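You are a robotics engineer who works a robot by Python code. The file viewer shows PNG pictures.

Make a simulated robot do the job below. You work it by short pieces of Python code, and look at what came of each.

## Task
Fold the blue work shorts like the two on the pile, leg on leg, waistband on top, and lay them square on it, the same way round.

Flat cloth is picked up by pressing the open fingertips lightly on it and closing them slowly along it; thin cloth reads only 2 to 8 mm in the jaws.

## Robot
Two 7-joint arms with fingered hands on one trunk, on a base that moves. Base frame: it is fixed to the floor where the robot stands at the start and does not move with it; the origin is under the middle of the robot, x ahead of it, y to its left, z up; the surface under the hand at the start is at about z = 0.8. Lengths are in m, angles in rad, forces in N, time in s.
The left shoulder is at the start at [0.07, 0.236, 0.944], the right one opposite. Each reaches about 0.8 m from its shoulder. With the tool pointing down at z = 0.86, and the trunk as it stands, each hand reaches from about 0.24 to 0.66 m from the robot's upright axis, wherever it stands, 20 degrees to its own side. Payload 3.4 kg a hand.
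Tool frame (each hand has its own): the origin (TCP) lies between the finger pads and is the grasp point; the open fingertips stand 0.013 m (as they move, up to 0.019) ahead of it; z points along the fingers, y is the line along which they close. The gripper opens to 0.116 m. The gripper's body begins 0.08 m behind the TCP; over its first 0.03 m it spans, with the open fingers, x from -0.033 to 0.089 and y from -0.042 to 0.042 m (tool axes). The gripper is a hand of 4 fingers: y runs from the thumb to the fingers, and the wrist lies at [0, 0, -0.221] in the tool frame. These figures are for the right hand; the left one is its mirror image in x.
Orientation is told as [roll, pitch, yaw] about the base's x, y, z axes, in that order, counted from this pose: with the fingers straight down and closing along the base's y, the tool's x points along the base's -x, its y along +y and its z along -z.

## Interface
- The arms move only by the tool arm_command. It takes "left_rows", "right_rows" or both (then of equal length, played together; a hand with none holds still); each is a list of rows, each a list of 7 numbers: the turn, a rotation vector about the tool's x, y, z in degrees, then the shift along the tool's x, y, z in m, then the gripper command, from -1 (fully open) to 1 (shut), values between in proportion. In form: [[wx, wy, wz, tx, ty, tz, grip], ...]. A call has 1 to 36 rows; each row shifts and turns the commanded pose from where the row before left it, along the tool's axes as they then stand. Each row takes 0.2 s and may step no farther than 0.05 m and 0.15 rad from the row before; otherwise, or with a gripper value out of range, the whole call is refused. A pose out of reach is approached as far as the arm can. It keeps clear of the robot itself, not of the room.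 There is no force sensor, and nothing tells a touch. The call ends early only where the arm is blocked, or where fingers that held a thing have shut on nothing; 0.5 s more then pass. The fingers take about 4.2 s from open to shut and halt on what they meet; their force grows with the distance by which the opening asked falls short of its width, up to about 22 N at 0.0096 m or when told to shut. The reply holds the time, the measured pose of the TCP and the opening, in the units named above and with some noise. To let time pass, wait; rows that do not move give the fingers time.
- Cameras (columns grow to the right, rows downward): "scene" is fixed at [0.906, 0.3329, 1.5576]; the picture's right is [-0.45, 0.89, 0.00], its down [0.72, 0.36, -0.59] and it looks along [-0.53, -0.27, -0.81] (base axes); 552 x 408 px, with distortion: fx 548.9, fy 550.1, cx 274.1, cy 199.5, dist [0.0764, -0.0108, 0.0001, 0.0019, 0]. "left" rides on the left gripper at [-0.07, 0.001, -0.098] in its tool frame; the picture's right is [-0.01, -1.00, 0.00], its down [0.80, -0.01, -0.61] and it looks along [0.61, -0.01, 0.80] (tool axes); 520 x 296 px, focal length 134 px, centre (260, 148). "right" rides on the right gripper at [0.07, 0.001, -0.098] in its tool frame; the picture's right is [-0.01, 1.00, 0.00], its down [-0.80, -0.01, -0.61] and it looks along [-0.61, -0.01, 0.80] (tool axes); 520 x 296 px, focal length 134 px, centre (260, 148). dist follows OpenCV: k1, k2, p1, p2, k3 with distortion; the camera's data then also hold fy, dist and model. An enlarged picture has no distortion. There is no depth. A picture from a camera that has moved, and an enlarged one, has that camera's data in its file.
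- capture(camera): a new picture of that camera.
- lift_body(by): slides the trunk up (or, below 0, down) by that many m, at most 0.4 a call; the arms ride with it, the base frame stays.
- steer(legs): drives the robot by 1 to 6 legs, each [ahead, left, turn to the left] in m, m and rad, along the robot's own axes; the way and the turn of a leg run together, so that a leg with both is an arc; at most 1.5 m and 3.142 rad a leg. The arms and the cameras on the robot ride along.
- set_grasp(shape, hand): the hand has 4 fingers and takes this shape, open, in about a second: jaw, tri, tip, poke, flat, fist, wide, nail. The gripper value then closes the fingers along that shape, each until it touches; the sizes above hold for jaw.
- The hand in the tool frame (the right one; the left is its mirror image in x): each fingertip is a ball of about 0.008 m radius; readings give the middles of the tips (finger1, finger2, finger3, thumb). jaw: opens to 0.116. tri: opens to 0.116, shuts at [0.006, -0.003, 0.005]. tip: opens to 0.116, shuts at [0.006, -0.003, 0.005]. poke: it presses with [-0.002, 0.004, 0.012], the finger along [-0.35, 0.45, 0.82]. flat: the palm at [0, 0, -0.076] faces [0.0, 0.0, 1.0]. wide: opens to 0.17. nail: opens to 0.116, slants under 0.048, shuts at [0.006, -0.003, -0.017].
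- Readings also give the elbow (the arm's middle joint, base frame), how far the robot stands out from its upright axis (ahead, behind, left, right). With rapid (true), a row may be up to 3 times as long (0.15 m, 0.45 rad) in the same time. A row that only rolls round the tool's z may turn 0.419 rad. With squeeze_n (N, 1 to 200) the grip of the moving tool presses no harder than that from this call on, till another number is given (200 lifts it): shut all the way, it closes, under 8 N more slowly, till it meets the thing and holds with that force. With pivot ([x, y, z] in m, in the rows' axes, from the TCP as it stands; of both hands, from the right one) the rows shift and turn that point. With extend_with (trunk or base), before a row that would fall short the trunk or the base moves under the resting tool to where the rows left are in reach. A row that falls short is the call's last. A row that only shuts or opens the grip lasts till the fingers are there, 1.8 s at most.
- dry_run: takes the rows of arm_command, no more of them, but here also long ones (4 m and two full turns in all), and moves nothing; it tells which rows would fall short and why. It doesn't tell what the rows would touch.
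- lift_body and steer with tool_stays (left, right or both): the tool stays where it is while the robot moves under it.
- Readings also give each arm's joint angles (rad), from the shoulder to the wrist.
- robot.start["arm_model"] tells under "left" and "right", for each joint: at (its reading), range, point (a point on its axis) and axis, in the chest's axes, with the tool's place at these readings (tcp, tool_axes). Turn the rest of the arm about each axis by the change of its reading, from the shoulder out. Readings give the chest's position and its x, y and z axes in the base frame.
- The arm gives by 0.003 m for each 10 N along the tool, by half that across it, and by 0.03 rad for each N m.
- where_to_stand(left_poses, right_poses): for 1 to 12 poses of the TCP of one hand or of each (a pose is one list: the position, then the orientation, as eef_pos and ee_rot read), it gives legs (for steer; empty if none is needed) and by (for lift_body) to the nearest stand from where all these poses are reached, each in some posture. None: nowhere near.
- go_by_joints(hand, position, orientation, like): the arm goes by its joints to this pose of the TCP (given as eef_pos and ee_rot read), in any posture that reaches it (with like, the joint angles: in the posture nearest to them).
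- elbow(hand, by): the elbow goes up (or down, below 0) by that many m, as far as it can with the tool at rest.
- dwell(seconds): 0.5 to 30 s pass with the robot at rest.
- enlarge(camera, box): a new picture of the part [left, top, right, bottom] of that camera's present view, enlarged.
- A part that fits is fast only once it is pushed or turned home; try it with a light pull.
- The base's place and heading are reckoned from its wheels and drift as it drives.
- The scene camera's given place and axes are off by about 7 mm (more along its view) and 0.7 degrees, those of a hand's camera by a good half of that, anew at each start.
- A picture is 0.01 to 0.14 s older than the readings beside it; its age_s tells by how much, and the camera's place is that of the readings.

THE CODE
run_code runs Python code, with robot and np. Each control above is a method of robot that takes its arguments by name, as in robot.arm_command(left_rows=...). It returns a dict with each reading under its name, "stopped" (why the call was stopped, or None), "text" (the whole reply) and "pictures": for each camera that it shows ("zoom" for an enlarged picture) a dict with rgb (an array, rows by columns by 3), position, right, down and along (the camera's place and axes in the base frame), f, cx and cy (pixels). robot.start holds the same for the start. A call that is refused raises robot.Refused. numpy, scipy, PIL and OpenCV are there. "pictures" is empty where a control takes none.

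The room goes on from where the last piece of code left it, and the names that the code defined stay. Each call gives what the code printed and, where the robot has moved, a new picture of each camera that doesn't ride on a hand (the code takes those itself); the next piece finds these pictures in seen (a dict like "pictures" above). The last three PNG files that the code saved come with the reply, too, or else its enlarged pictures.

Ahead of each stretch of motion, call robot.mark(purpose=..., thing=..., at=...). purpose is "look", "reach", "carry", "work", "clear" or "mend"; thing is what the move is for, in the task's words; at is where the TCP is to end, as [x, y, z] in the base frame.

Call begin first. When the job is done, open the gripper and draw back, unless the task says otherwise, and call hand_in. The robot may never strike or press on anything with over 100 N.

Request:
begin()

```text
The code runs in /workdir/runs/start0.
time: 0.0
left_eef_pos: [0.4558, 0.3022, 1.0758]
left_ee_rot: [0.0, 0.0, 0.002]
left_finger_gap: 0.116
left_shape: jaw
left_fingertips: [[-0.0189, 0.0658, 0.0054], [0.0187, 0.0657, 0.0048], [0.0189, -0.0656, 0.0044], [-0.0193, -0.0663, 0.0047]]
left_joint angles: [2.679, 0.581, -2.281, 1.072, 2.323, -2.011, 1.902]
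left_elbow: [0.194, 0.368, 1.151]
right_eef_pos: [0.4591, -0.1323, 1.0625]
right_ee_rot: [0.0, 0.0, 0.0]
right_finger_gap: 0.116
right_shape: jaw
right_fingertips: [[0.0191, 0.0657, 0.0048], [-0.0188, 0.066, 0.005], [-0.0193, -0.0661, 0.005], [0.0188, -0.0663, 0.0045]]
right_joint angles: [2.667, 0.232, -2.297, 1.073, -0.522, 1.854, 2.155]
right_elbow: [0.211, -0.278, 1.176]
trunk travel left (down, up): [-0.45, 0.49]
robot x, y, heading: [0.0001, 0.0005, 0.003]
stands out: [0.55, 0.26, 0.44, 0.36]
chest position: [0.0024, 0.0006, 0.9437]
chest axes: [[1.0, 0.0, -0.0025], [0.0, 1.0, -0.0006], [0.0025, 0.0006, 1.0]]
at 0 s; pictures: scene
```

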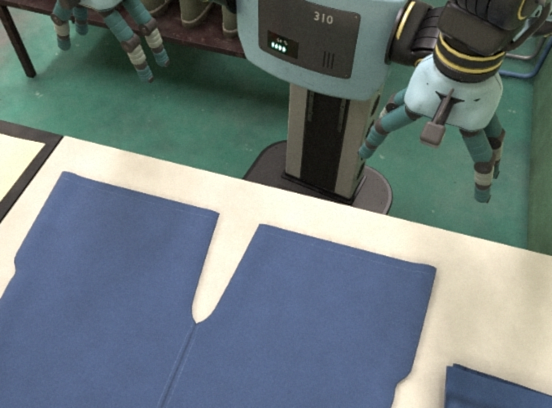

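```python
from PIL import Image
import json
print(robot.start.keys())
print(robot.start['arm_model'])
def save(p,name,scale=2):
    im=Image.fromarray(p['rgb'].astype(np.uint8))
    im=im.resize((im.width*scale,im.height*scale),Image.LANCZOS)
    im.save(name)
P={}
for c in ['scene','left','right']:
    r=robot.capture(camera=c)
    p=r['pictures'][c]
    P[c]=p
    print(c,{k:v for k,v in p.items() if k!='rgb'})
    save(p,c+'.png',2 if c=='scene' else 3)
```

```text
dict_keys(['stopped', 'text', 'time', 'left_eef_pos', 'left_ee_rot', 'left_finger_gap', 'left_shape', 'left_fingertips', 'left_joint angles', 'left_elbow', 'right_eef_pos', 'right_ee_rot', 'right_finger_gap', 'right_shape', 'right_fingertips', 'right_joint angles', 'right_elbow', 'trunk travel left (down, up)', 'robot x, y, heading', 'stands out', 'chest position', 'chest axes', 'pictures', 'arm_model'])
{'left': {'at': [2.67838, 0.58119, -2.28149, 1.07128, 2.32268, -2.01114, 1.90293], 'range': [[-1.15192, 2.96706], [-0.40143, 2.56563], [-2.56563, 2.56563], [0.03491, 2.51327], [-2.86234, 2.86234], [-2.00713, 2.00713], [-3.00197, 3.00197]], 'point': [[0.0676, 0.1686, 0.0004], [0.0676, 0.2355, 0.0004], [0.0981, 0.2805, 0.0619], [0.1913, 0.3674, 0.2076], [0.273, 0.3614, 0.2672], [0.4491, 0.3009, 0.3561], [0.4494, 0.3009, 0.3011]], 'axis': [[0.0, -1.0, -0.0006], [-0.8957, -0.0003, 0.4446], [-0.3716, -0.5486, -0.749], [0.5197, 0.5456, -0.6575], [-0.8533, 0.2934, -0.431], [-0.3241, -0.946, -0.0023], [-0.0058, -0.0004, 1.0]], 'slides': [False, False, False, False, False, False, False], 'tcp': [0.4504, 0.301, 0.1347], 'tool_axes': [[-1.0, -0.0021, -0.0058], [-0.0021, 1.0, 0.0004], [0.0058, 0.0004, -1.0]]}, 'right': {'at': [2.66616, 0.23178, -2.29685, 1.0732, -0.52185, 1.85302, 2.15548], 'range': [[-1.15192, 2.96706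], [-0.40143, 2.56563], [-2.56563, 2.56563], [0.03491, 2.51327], [-2.86234, 2.86234], [-2.00713, 2.00713], [-3.00197, 3.00197]], 'point': [[0.0676, -0.1698, 0.0002], [0.0676, -0.2367, 0.0001], [0.104, -0.2555, 0.0712], [0.2081, -0.2787, 0.2328], [0.2877, -0.2431, 0.2841], [0.4528, -0.1337, 0.3424], [0.453, -0.1337, 0.2874]], 'axis': [[0.0, -1.0, -0.0006], [0.8903, 0.0003, -0.4554], [0.4433, -0.2302, 0.8663], [-0.5963, 0.6459, 0.4767], [0.7997, 0.5298, 0.2826], [-0.5519, 0.8339, -0.0017], [0.0045, 0.001, -1.0]], 'slides': [False, False, False, False, False, False, False], 'tcp': [0.4538, -0.1335, 0.121], 'tool_axes': [[-1.0, 0.0001, -0.0045], [0.0001, 1.0, 0.001], [0.0045, 0.001, -1.0]]}}
scene {'position': array([0.906 , 0.3329, 1.5576]), 'right': array([-0.4516,  0.8922,  0.    ]), 'down': array([ 0.7186,  0.3637, -0.5927]), 'along': array([-0.5288, -0.2677, -0.8054]), 'f': 548.9, 'cx': 274.1, 'cy': 199.5, 'fy': 550.1, 'dist': array([ 0.0764, -0.0108,  0.0001,  0.0019,  0.    ]), 'model': 'radial', 'age_s': 0.051}
left {'position': array([0.5244, 0.3029, 1.1731]), 'right': array([ 0.0108, -0.9999,  0.0019]), 'down': array([-0.7951, -0.0075,  0.6064]), 'along': array([-0.6064, -0.0081, -0.7952]), 'f': 134.3, 'cx': 260.0, 'cy': 148.0, 'age_s': 0.047}
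right {'position': array([ 0.3898, -0.1319,  1.1605]), 'right': array([ 0.0093,  1.    , -0.0015]), 'down': array([ 0.7952, -0.0065,  0.6063]), 'along': array([ 0.6063, -0.0069, -0.7952]), 'f': 134.3, 'cx': 260.0, 'cy': 148.0, 'age_s': 0.023}
at 0 s; pictures: scene.png, left.png, right.png
```

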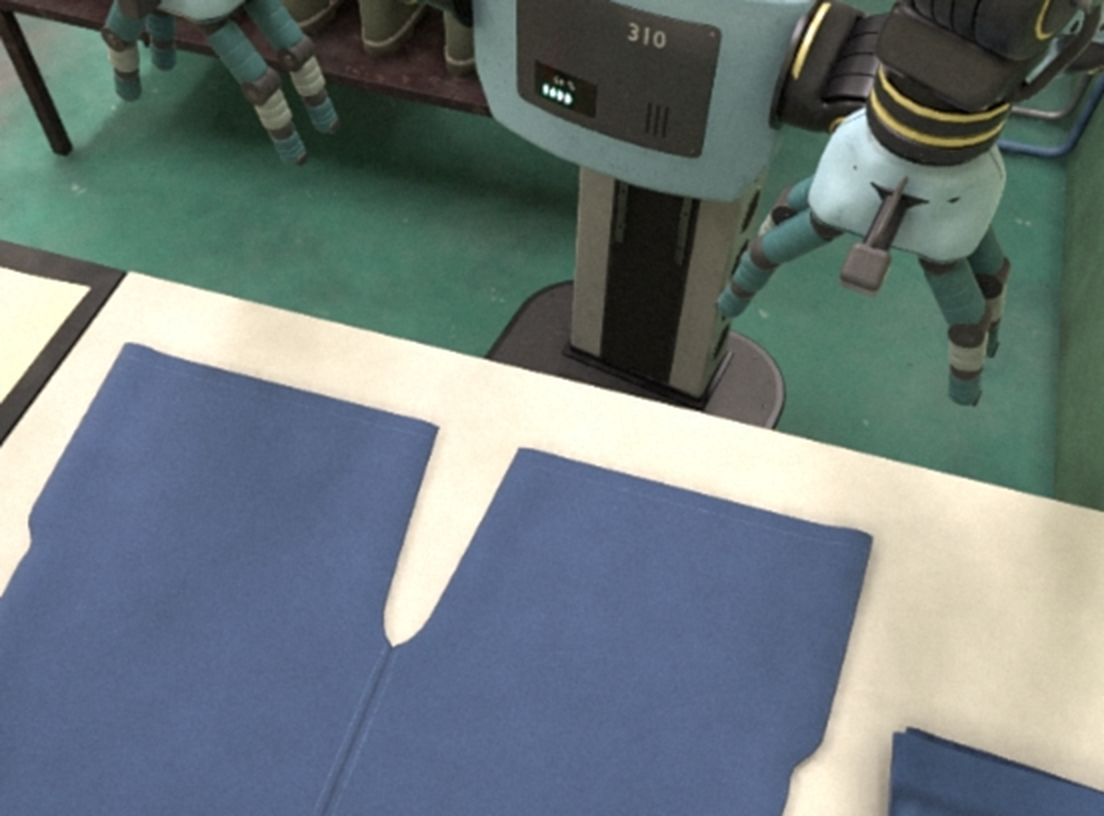

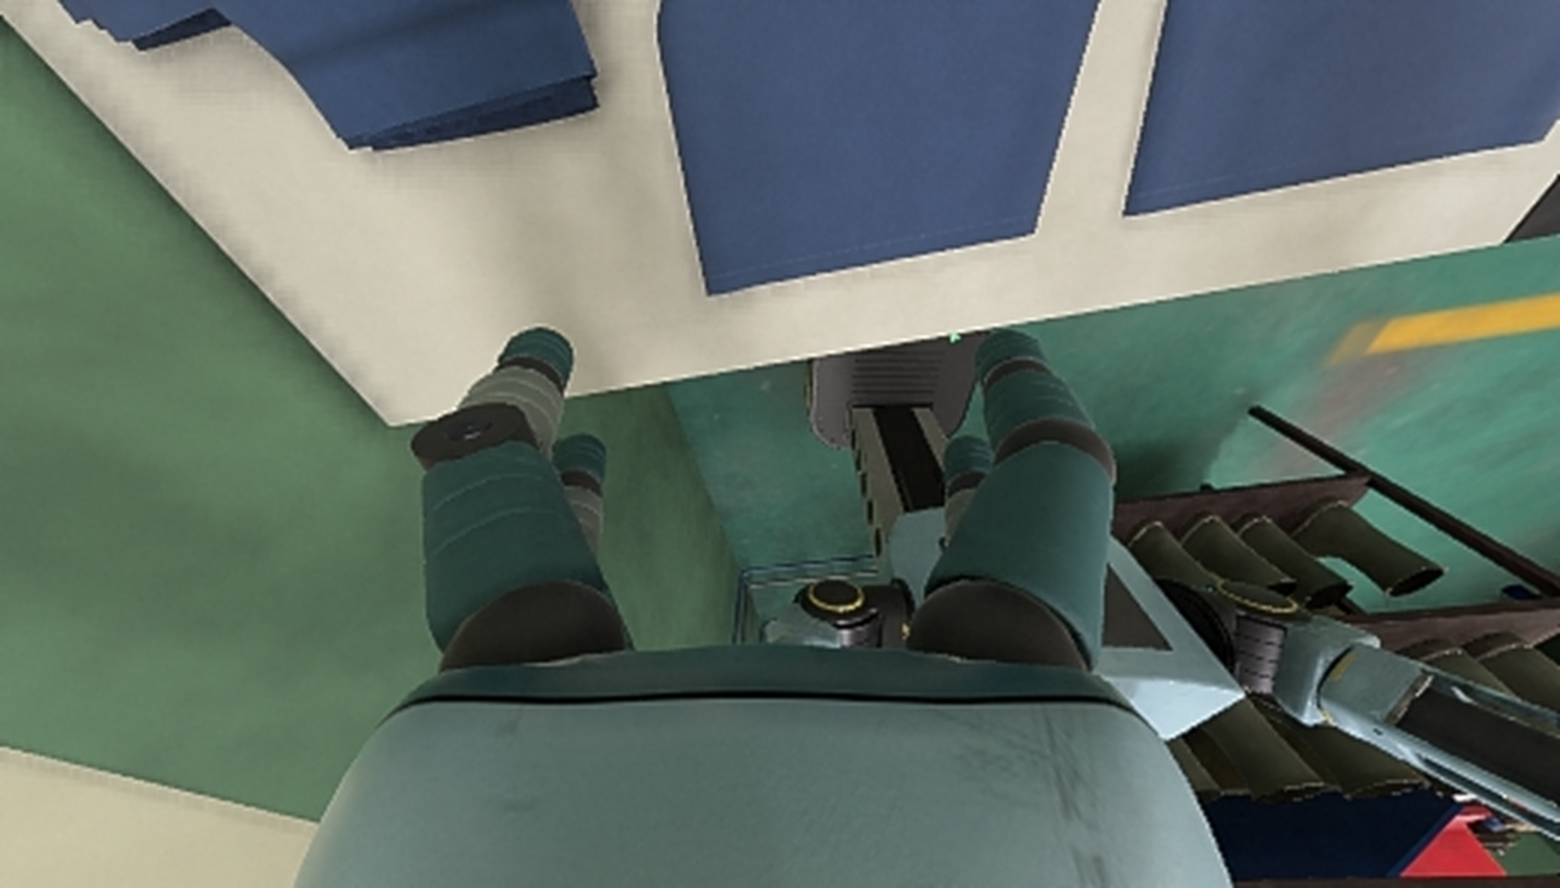

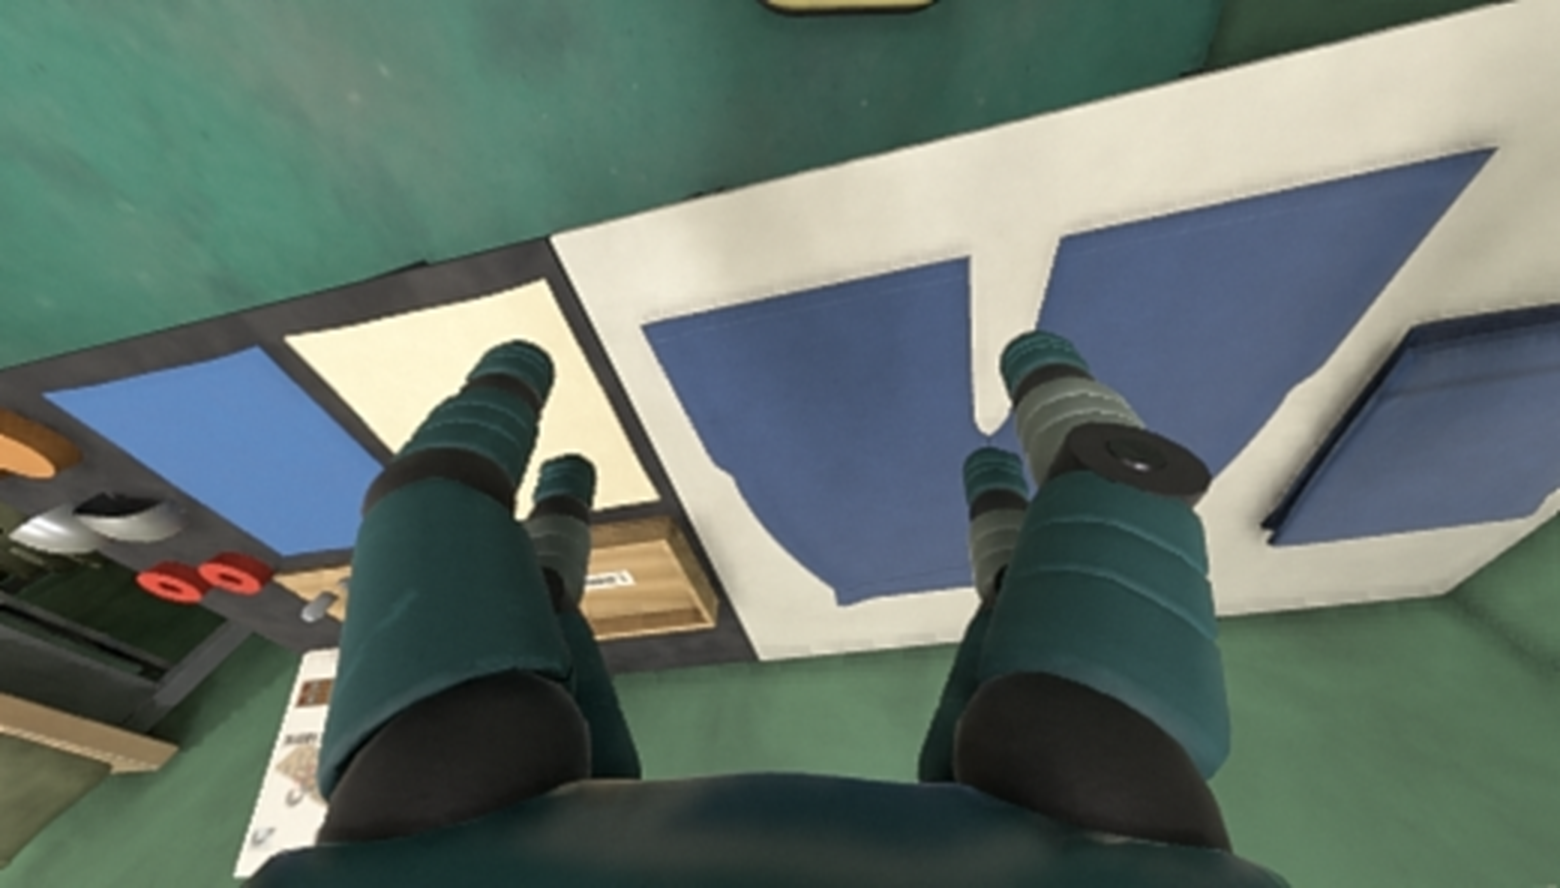

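```python
import cv2
from PIL import ImageDraw
def proj(p,X):
    X=np.asarray(X,float)
    d=X-p['position']
    z=d@p['along']; x=d@p['right']/z; y=d@p['down']/z
    if 'dist' in p and p.get('dist') is not None:
        k1,k2,p1,p2,k3=p['dist']; r2=x*x+y*y
        rad=1+k1*r2+k2*r2**2+k3*r2**3
        x,y=x*rad+2*p1*x*y+p2*(r2+2*x*x), y*rad+p1*(r2+2*y*y)+2*p2*x*y
        z=np.where(r2>1.0,-1,z)
    u=p['cx']+p['f']*x; v=p['cy']+p.get('fy',p['f'])*y
    return np.where(z>0.01,u,-1e4),np.where(z>0.01,v,-1e4)
def ray(p,u,v):
    x=(u-p['cx'])/p['f']; y=(v-p['cy'])/p.get('fy',p['f'])
    if 'dist' in p and p.get('dist') is not None:
        K=np.array([[p['f'],0,p['cx']],[0,p.get('fy',p['f']),p['cy']],[0,0,1]])
        x,y=cv2.undistortPoints(np.array([[[u,v]]],float),K,np.array(p['dist']))[0,0]
    d=p['along']+x*p['right']+y*p['down']
    return d/np.linalg.norm(d)
def hit(p,u,v,z=0.8):
    d=ray(p,u,v); t=(z-p['position'][2])/d[2]
    return p['position']+t*d
def tri(obs):
    A=np.zeros((3,3));b=np.zeros(3)
    for p,u,v in obs:
        d=ray(p,u,v);M=np.eye(3)-np.outer(d,d);A+=M;b+=M@p['position']
    X=np.linalg.solve(A,b)
    return X,[float(np.linalg.norm(np.cross(X-p['position'],ray(p,u,v)))) for p,u,v in obs]
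def ortho(p,name=None,z=0.8,xr=(0.15,1.15),yr=(-0.45,0.9),s=1000,grid=0.1,marks=[]):
    # up = +x, left = +y
    H=int((xr[1]-xr[0])*s);W=int((yr[1]-yr[0])*s)
    xs=xr[1]-(np.arange(H)+.5)/s; ys=yr[1]-(np.arange(W)+.5)/s
    X=np.stack(list(np.meshgrid(xs,ys,indexing='ij'))+[np.full((H,W),z)],-1)
    u,v=proj(p,X)
    im=cv2.remap(p['rgb'].astype(np.uint8),u.astype(np.float32),v.astype(np.float32),cv2.INTER_CUBIC)
    I=Image.fromarray(im);D=ImageDraw.Draw(I,'RGBA')
    if grid:
        for x in np.arange(np.ceil(xr[0]/grid)*grid,xr[1],grid):
            r=(xr[1]-x)*s;D.line([(0,r),(W,r)],fill=(255,255,0,70));D.text((2,r),'%.2f'%x,fill=(255,0,0,255))
        for y in np.arange(np.ceil(yr[0]/grid)*grid,yr[1],grid):
            c=(yr[1]-y)*s;D.line([(c,0),(c,H)],fill=(255,255,0,70));D.text((c+2,2),'%.2f'%y,fill=(255,0,0,255))
    for m in marks:
        c=(yr[1]-m[1])*s;r=(xr[1]-m[0])*s;D.ellipse([c-4,r-4,c+4,r+4],outline=(255,0,0,255))
    if name:I.save(name)
    return I
for c in P: ortho(P[c],'o_'+c+'.png')
```

```text
at 0 s; pictures: o_scene.png, o_left.png, o_right.png
```

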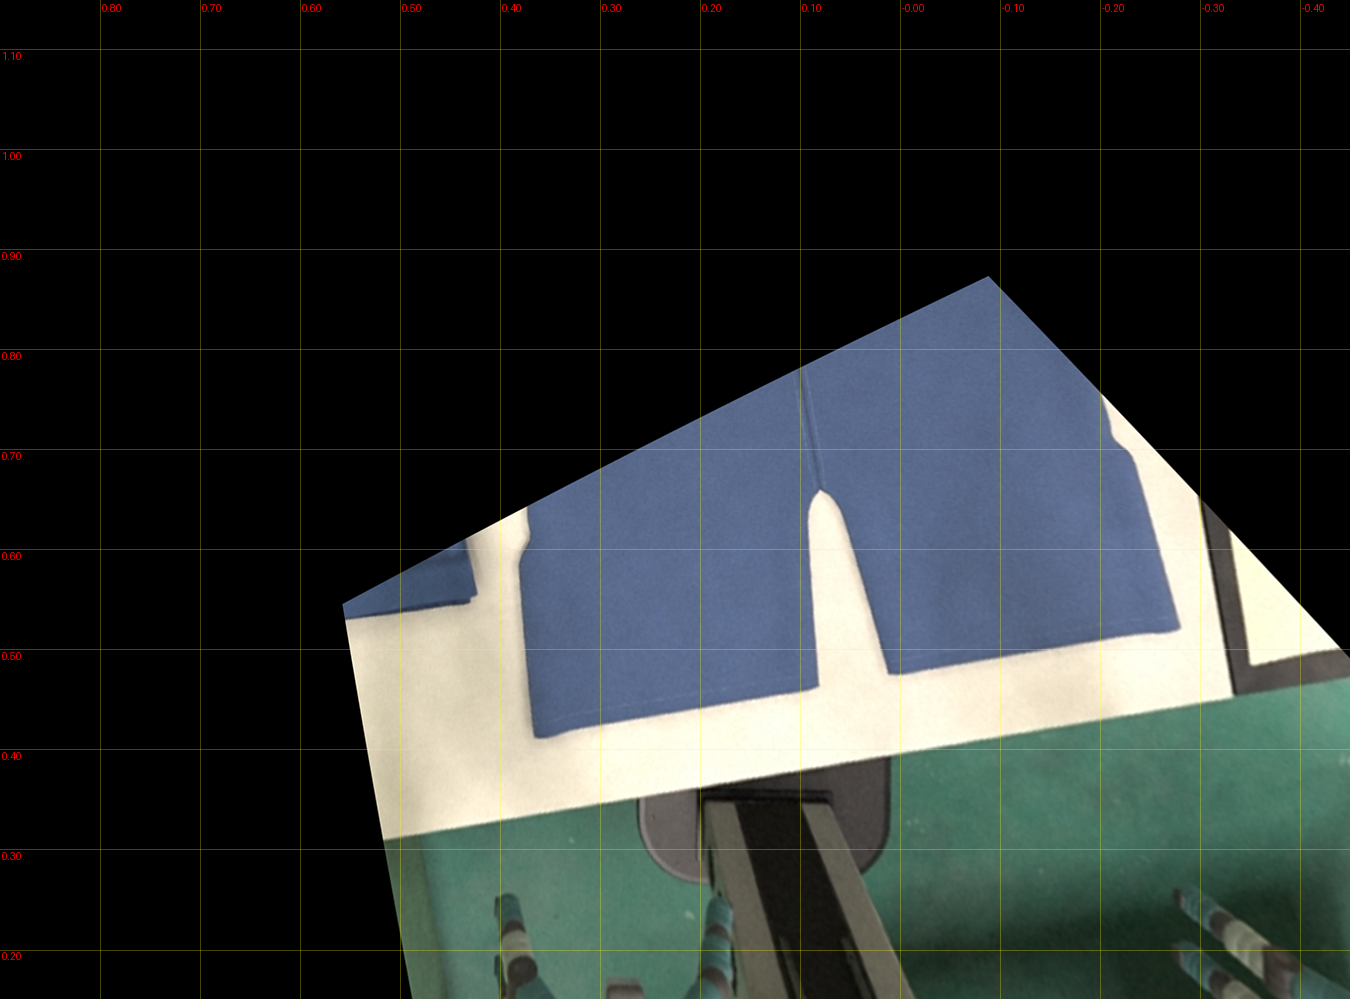

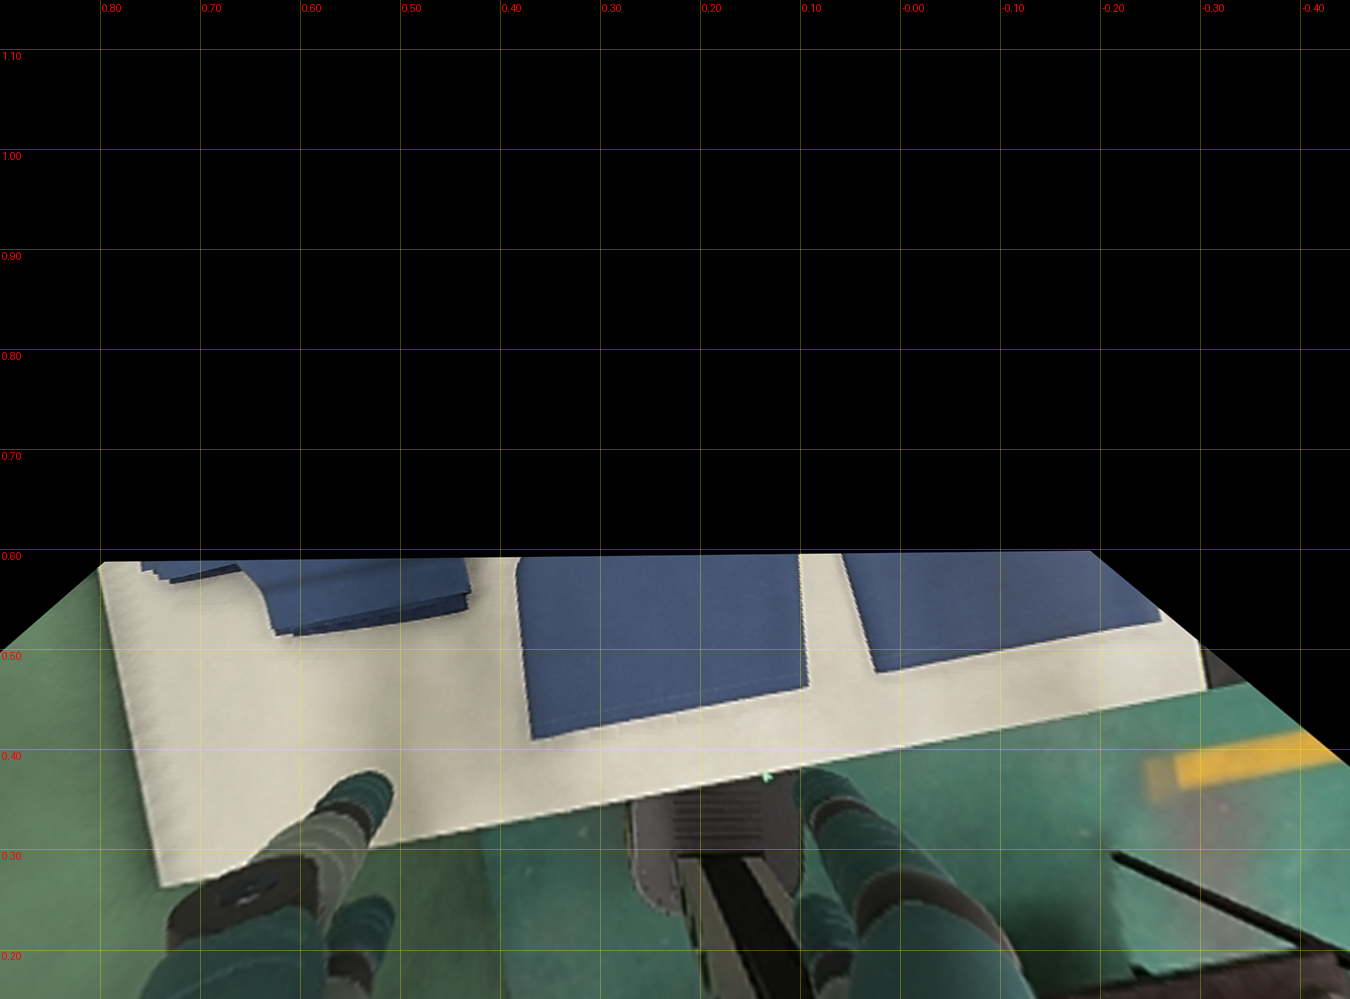

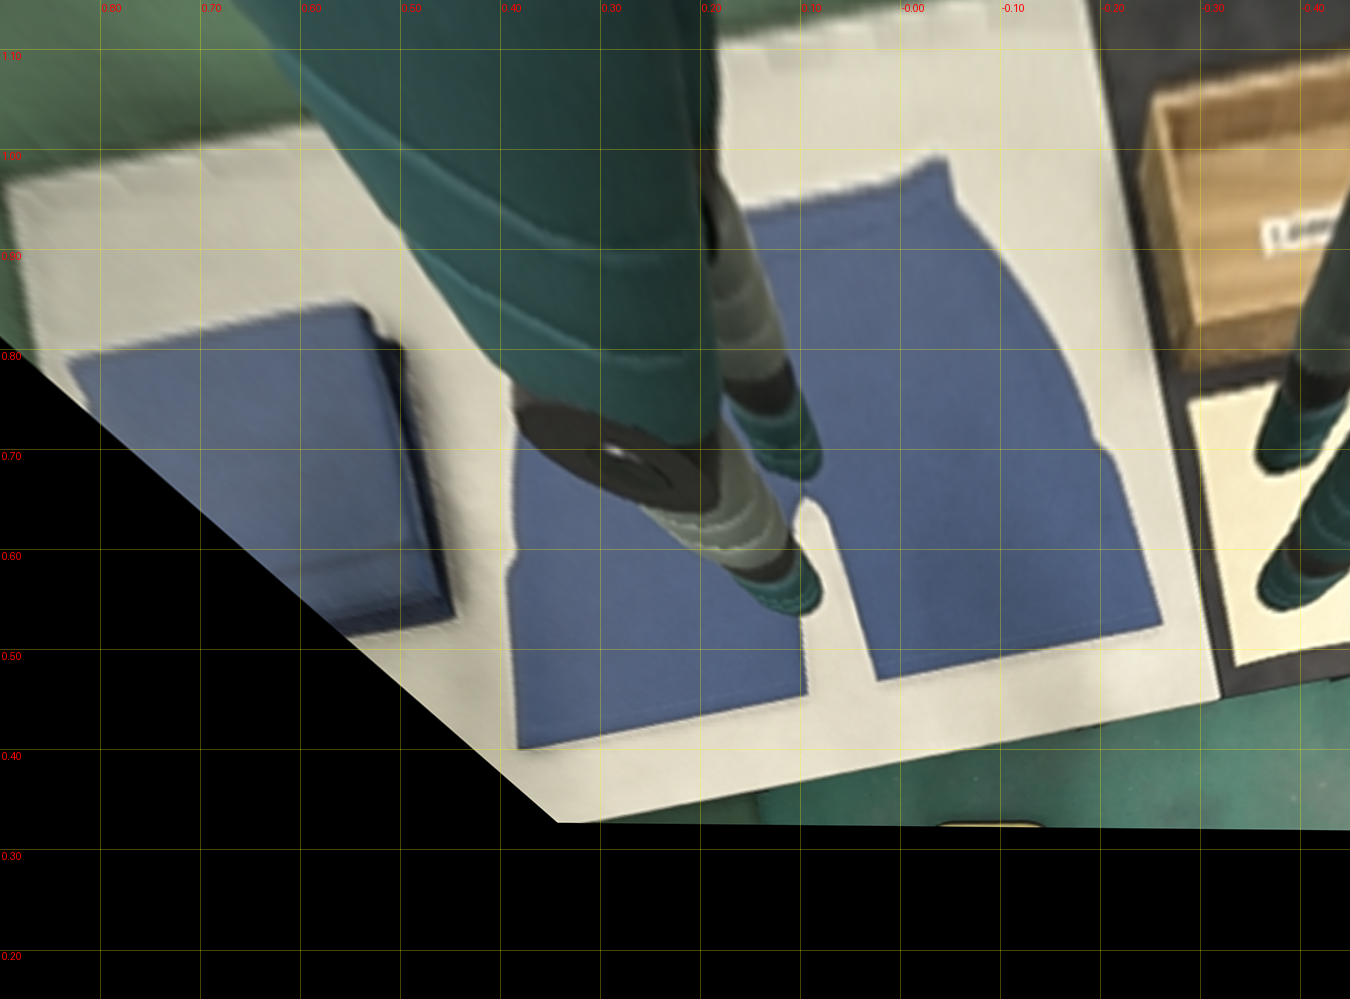

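```python
Z={}
for n,c,b in [('a','right',[400,80,520,210]),('b','left',[0,0,220,90]),('c','scene',[420,330,552,408])]:
    r=robot.enlarge(camera=c,box=b); p=r['pictures']['zoom']; Z[n]=p
    print(p['rgb'].shape,{k:v for k,v in p.items() if k!='rgb'})
    save(p,'z'+n+'.png',2)
```

```text
(296, 520, 3) {'position': array([ 0.3898, -0.1319,  1.1605]), 'right': array([ 0.0093,  1.    , -0.0015]), 'down': array([ 0.7952, -0.0065,  0.6063]), 'along': array([ 0.6063, -0.0069, -0.7952]), 'f': 305.7, 'cx': -72.0, 'cy': 154.8, 'age_s': 0.023}
(296, 520, 3) {'position': array([0.5244, 0.3029, 1.1731]), 'right': array([ 0.0108, -0.9999,  0.0019]), 'down': array([-0.7951, -0.0075,  0.6064]), 'along': array([-0.6064, -0.0081, -0.7952]), 'f': 317.4, 'cx': 614.5, 'cy': 349.8, 'age_s': 0.047}
(411, 552, 3) {'position': array([0.906 , 0.3329, 1.5576]), 'right': array([-0.4516,  0.8922,  0.    ]), 'down': array([ 0.7186,  0.3637, -0.5927]), 'along': array([-0.5288, -0.2677, -0.8054]), 'f': 2370.3, 'cx': -619.0, 'cy': -486.5, 'age_s': 0.051}
at 0 s; pictures: za.png, zb.png, zc.png
```

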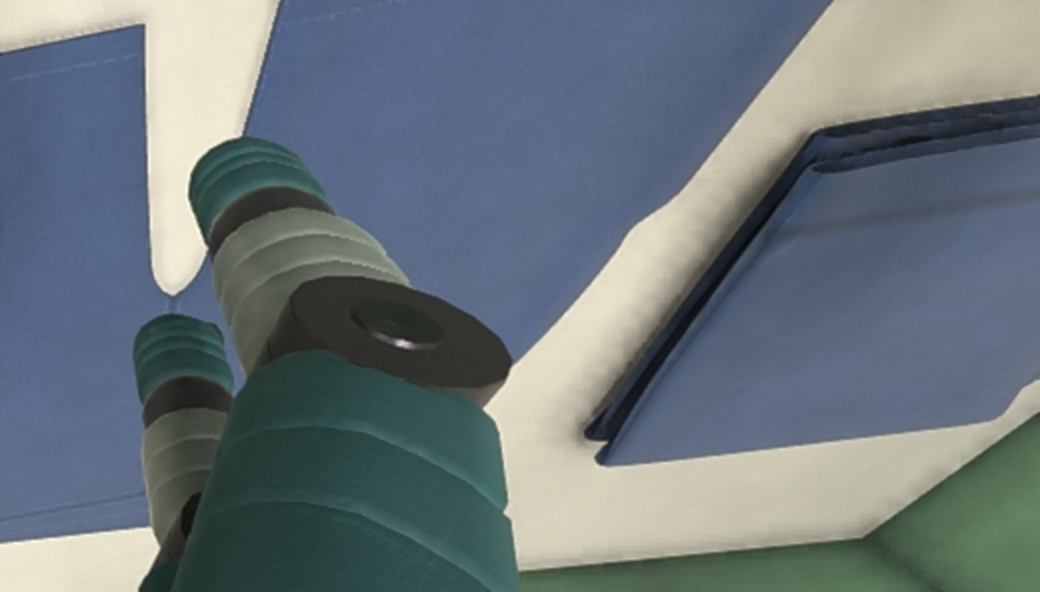

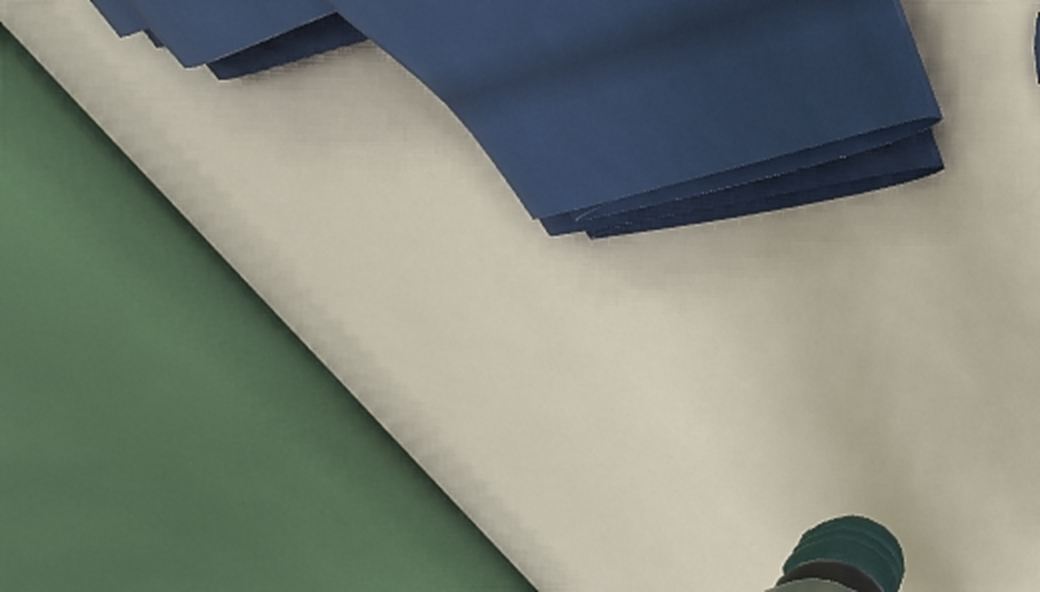

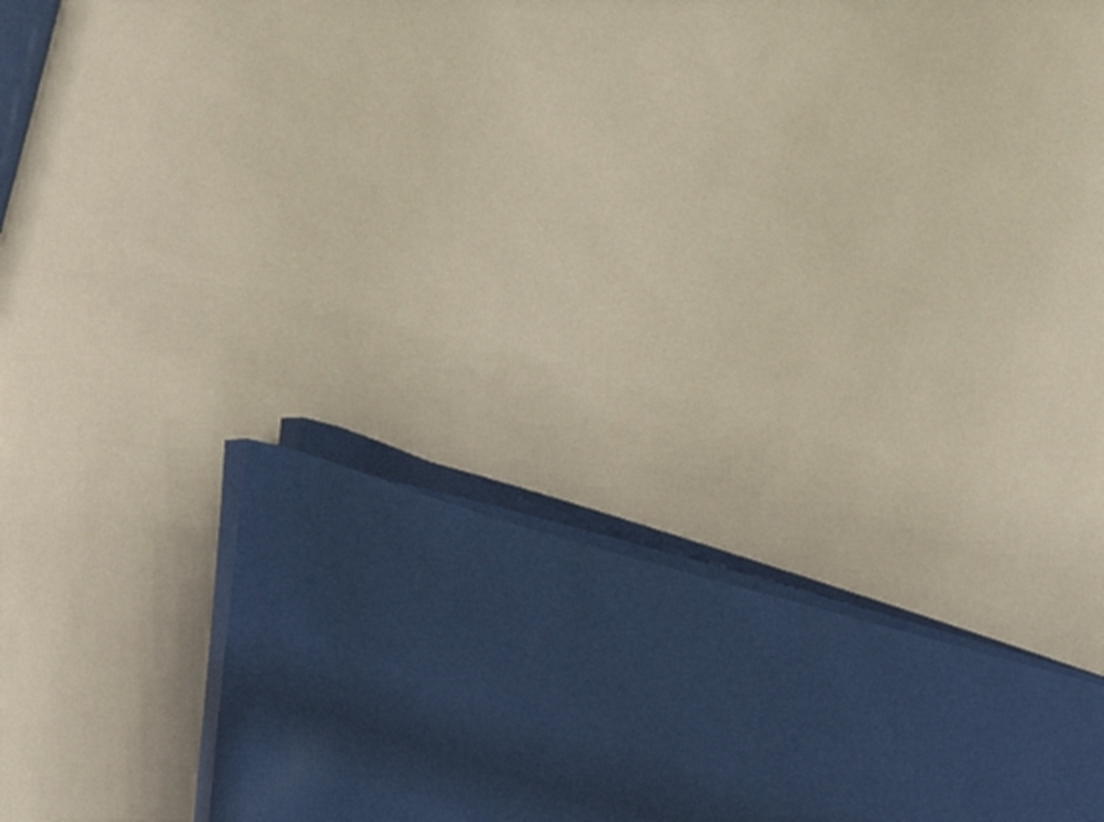

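```python
pts={'hemLo':[('scene',872/2,537/2),('left',708/3,296/3),('right',1497/3,148/3)],
'hemLi':[('scene',520/2,448/2),('left',1035/3,234/3),('right',1062/3,238/3)],
'hemRi':[('scene',438/2,427/2),('left',1124/3,216/3),('right',970/3,257/3)],
'hemRo':[('scene',127/2,343/2),('left',1543/3,140/3),('right',642/3,326/3)],
'tabR':[('scene',128/2,271/2),('left',1504/3,241/3),('right',551/3,236/3)],
'crotch':[('scene',393/2,646/2),('right',990/3,436/3)]}
for k,o in pts.items():
    X,e=tri([(P[c],u-.5,v-.5) for c,u,v in o]); print(k,X.round(4),np.round(e,4))
    if len(o)==3:
        X,e=tri([(P[c],u-.5,v-.5) for c,u,v in o[1:]]); print('   hands',X.round(4),np.round(e,4))
for n,c,b in [('d','left',[240,100,440,260]),('e','scene',[200,0,440,220]),('f','right',[200,0,440,110])]:
    r=robot.enlarge(camera=c,box=b); p=r['pictures']['zoom']; Z[n]=p
    save(p,'z'+n+'.png',2)
```

```text
hemLo [0.4077 0.3677 0.8031] [0.0067 0.0029 0.0095]
   hands [0.4055 0.3684 0.8061] [0.0061 0.0061]
hemLi [0.4609 0.088  0.8009] [0.0068 0.0034 0.0069]
   hands [0.4596 0.0919 0.8006] [0.0039 0.0039]
hemRi [0.4743 0.0183 0.7999] [0.0079 0.0046 0.0067]
   hands [0.4735 0.023  0.798 ] [0.0036 0.0036]
hemRo [ 0.5269 -0.2657  0.8028] [0.0091 0.0054 0.0048]
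   hands [ 0.5281 -0.2633  0.7977] [0.0016 0.0016]
tabR [ 0.4551 -0.3283  0.7927] [0.0099 0.0071 0.0057]
   hands [ 0.4566 -0.328   0.7855] [0.0036 0.0036]
crotch [0.6557 0.087  0.8042] [0.0079 0.0079]
at 0 s; pictures: zd.png, ze.png, zf.png
```

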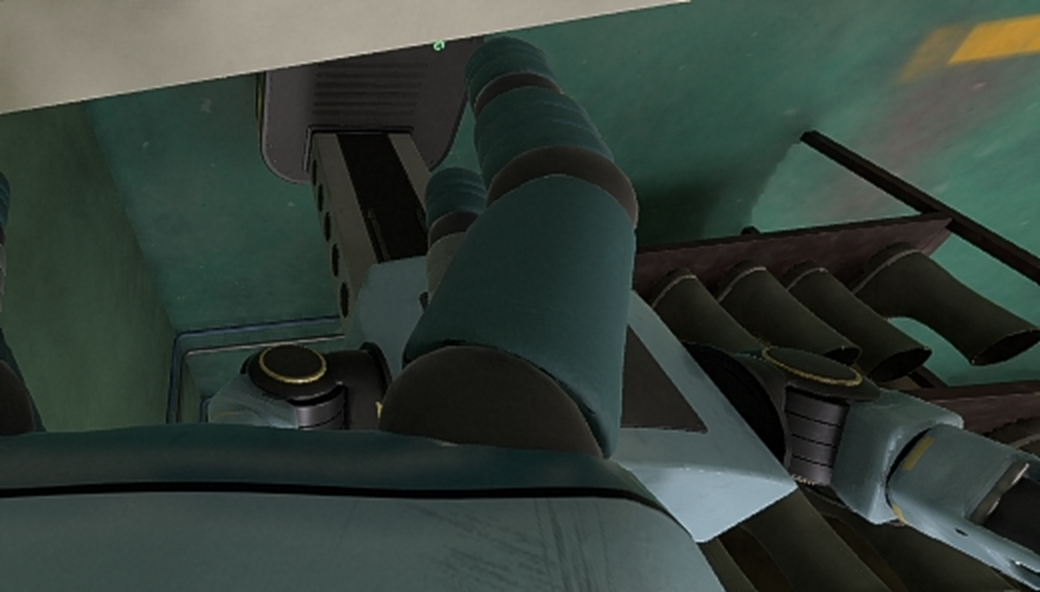

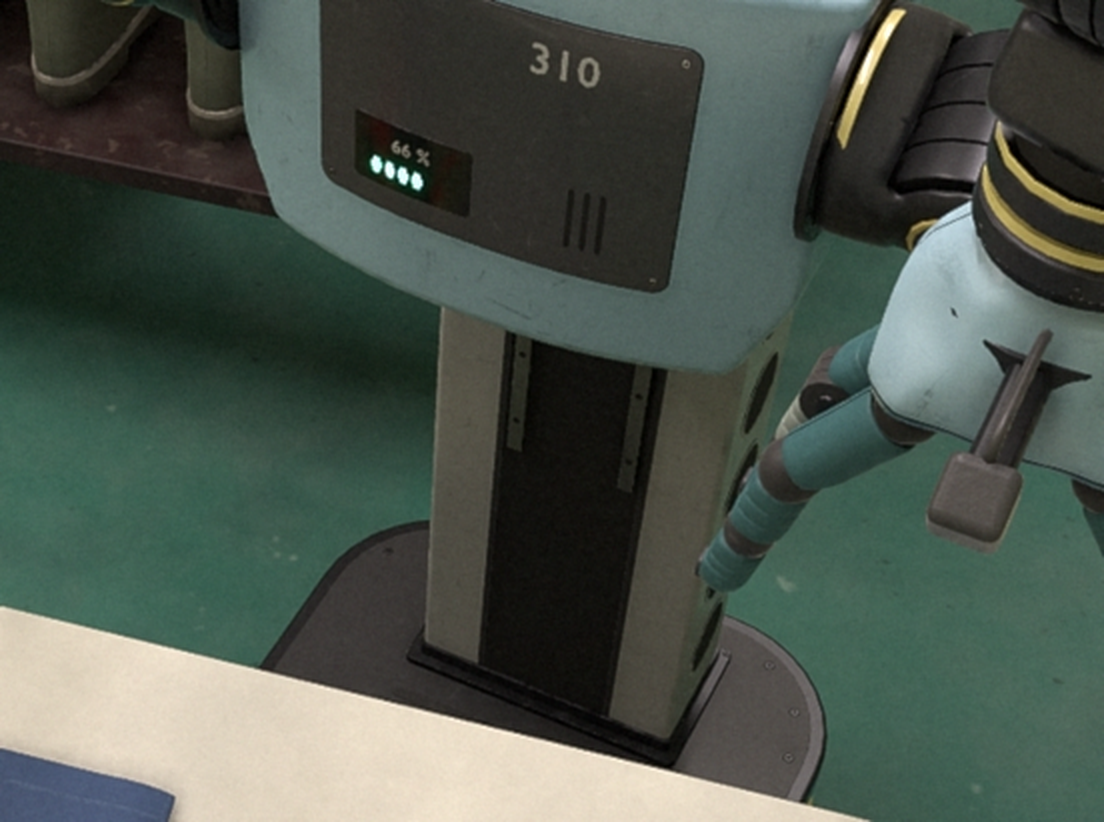

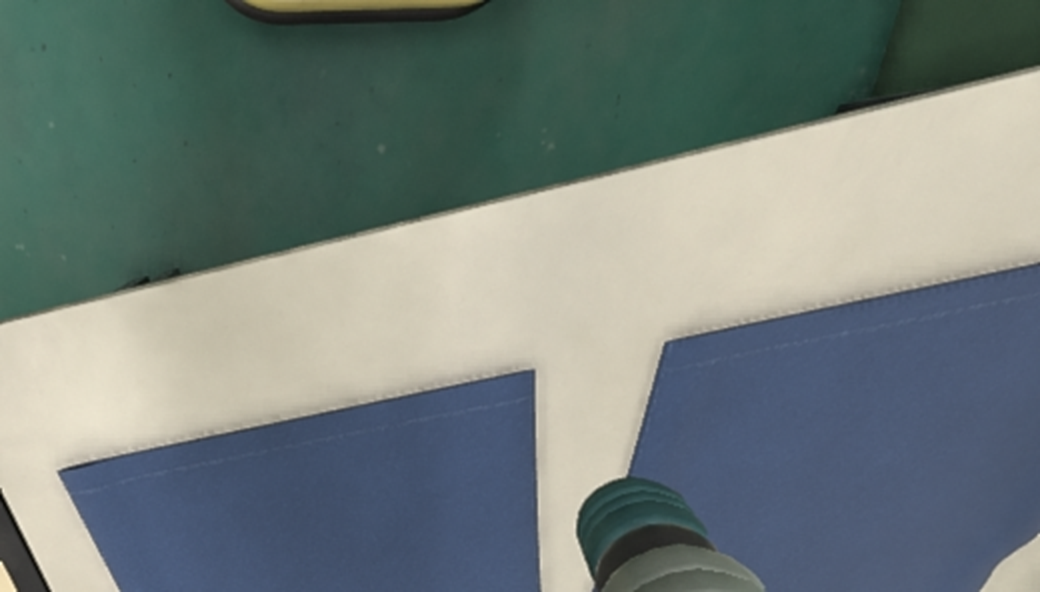

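```python
for k,a,b in [('colFL',(312,133),(670,740)),('colFR',(410,133),(425,640)),('trunkLL',(370,265),(735,372))]:
    print(k,tri([(Z['d'],a[0]/2,a[1]/2),(Z['e'],b[0]/2,b[1]/2)]))
# panel corners, by symmetry
for x in [0.08,0.1,0.12,0.14,0.16]:
    o=[]
    for (u,v) in [(660,290),(328,178),(700,55),(735,372),(280,220),(540,335)]:
        d=ray(Z['e'],u/2,v/2);t=(x-Z['e']['position'][0])/d[0];o.append((Z['e']['position']+t*d).round(3)[1:])
    d=ray(Z['d'],706/2,430/2);t=(x-Z['d']['position'][0])/d[0]
    print(x,o,(Z['d']['position']+t*d).round(3))
print(hit(Z['f'],180/2,270/2,0),hit(Z['f'],840/2,106/2,0),hit(Z['f'],360/2,22/2,0.1))
for n,c,b in [('g','right',[200,70,350,230])]:
    r=robot.enlarge(camera=c,box=b); p=r['pictures']['zoom']; Z[n]=p
    save(p,'z'+n+'.png',2)
r=robot.enlarge(camera='right',box=[250,160,340,215]); p=r['pictures']['zoom']; Z['h']=p;save(p,'zh.png',2)
ortho(Z['g'],'og.png',xr=(0.4,1.1),yr=(-0.35,0.3),s=1500)
```

```text
colFL (array([-0.04988349,  0.10246278,  0.26004073]), [0.00213411926087195, 0.0021341192608719233])
colFR (array([-0.04672102, -0.10857159,  0.26595331]), [0.0040745857068170905, 0.004074585706817114])
trunkLL (array([0.11419086, 0.13710913, 0.79887943]), [0.00409809168733765, 0.004098091687337722])
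0.08 [array([0.082, 0.811]), array([-0.118,  0.813]), array([0.085, 0.957]), array([0.13 , 0.772]), array([-0.151,  0.771]), array([0.015, 0.751])] [ 0.08  -0.134  0.957]
0.1 [array([0.088, 0.829]), array([-0.107,  0.831]), array([0.091, 0.972]), array([0.135, 0.791]), array([-0.139,  0.79 ]), array([0.023, 0.771])] [ 0.1   -0.114  0.967]
0.12 [array([0.094, 0.847]), array([-0.097,  0.849]), array([0.097, 0.986]), array([0.14, 0.81]), array([-0.127,  0.809]), array([0.031, 0.79 ])] [ 0.12  -0.094  0.977]
0.14 [array([0.1  , 0.865]), array([-0.086,  0.867]), array([0.103, 1.001]), array([0.145, 0.829]), array([-0.116,  0.828]), array([0.038, 0.81 ])] [ 0.14  -0.075  0.987]
0.16 [array([0.106, 0.883]), array([-0.075,  0.885]), array([0.109, 1.015]), array([0.15 , 0.848]), array([-0.104,  0.847]), array([0.046, 0.829])] [ 0.16  -0.055  0.996]
[ 0.48542012 -0.26959984  0.        ] [0.29024507 0.72134705 0.        ] [ 0.21412743 -0.00538517  0.1       ]
at 0 s; pictures: zg.png, zh.png, og.png
```

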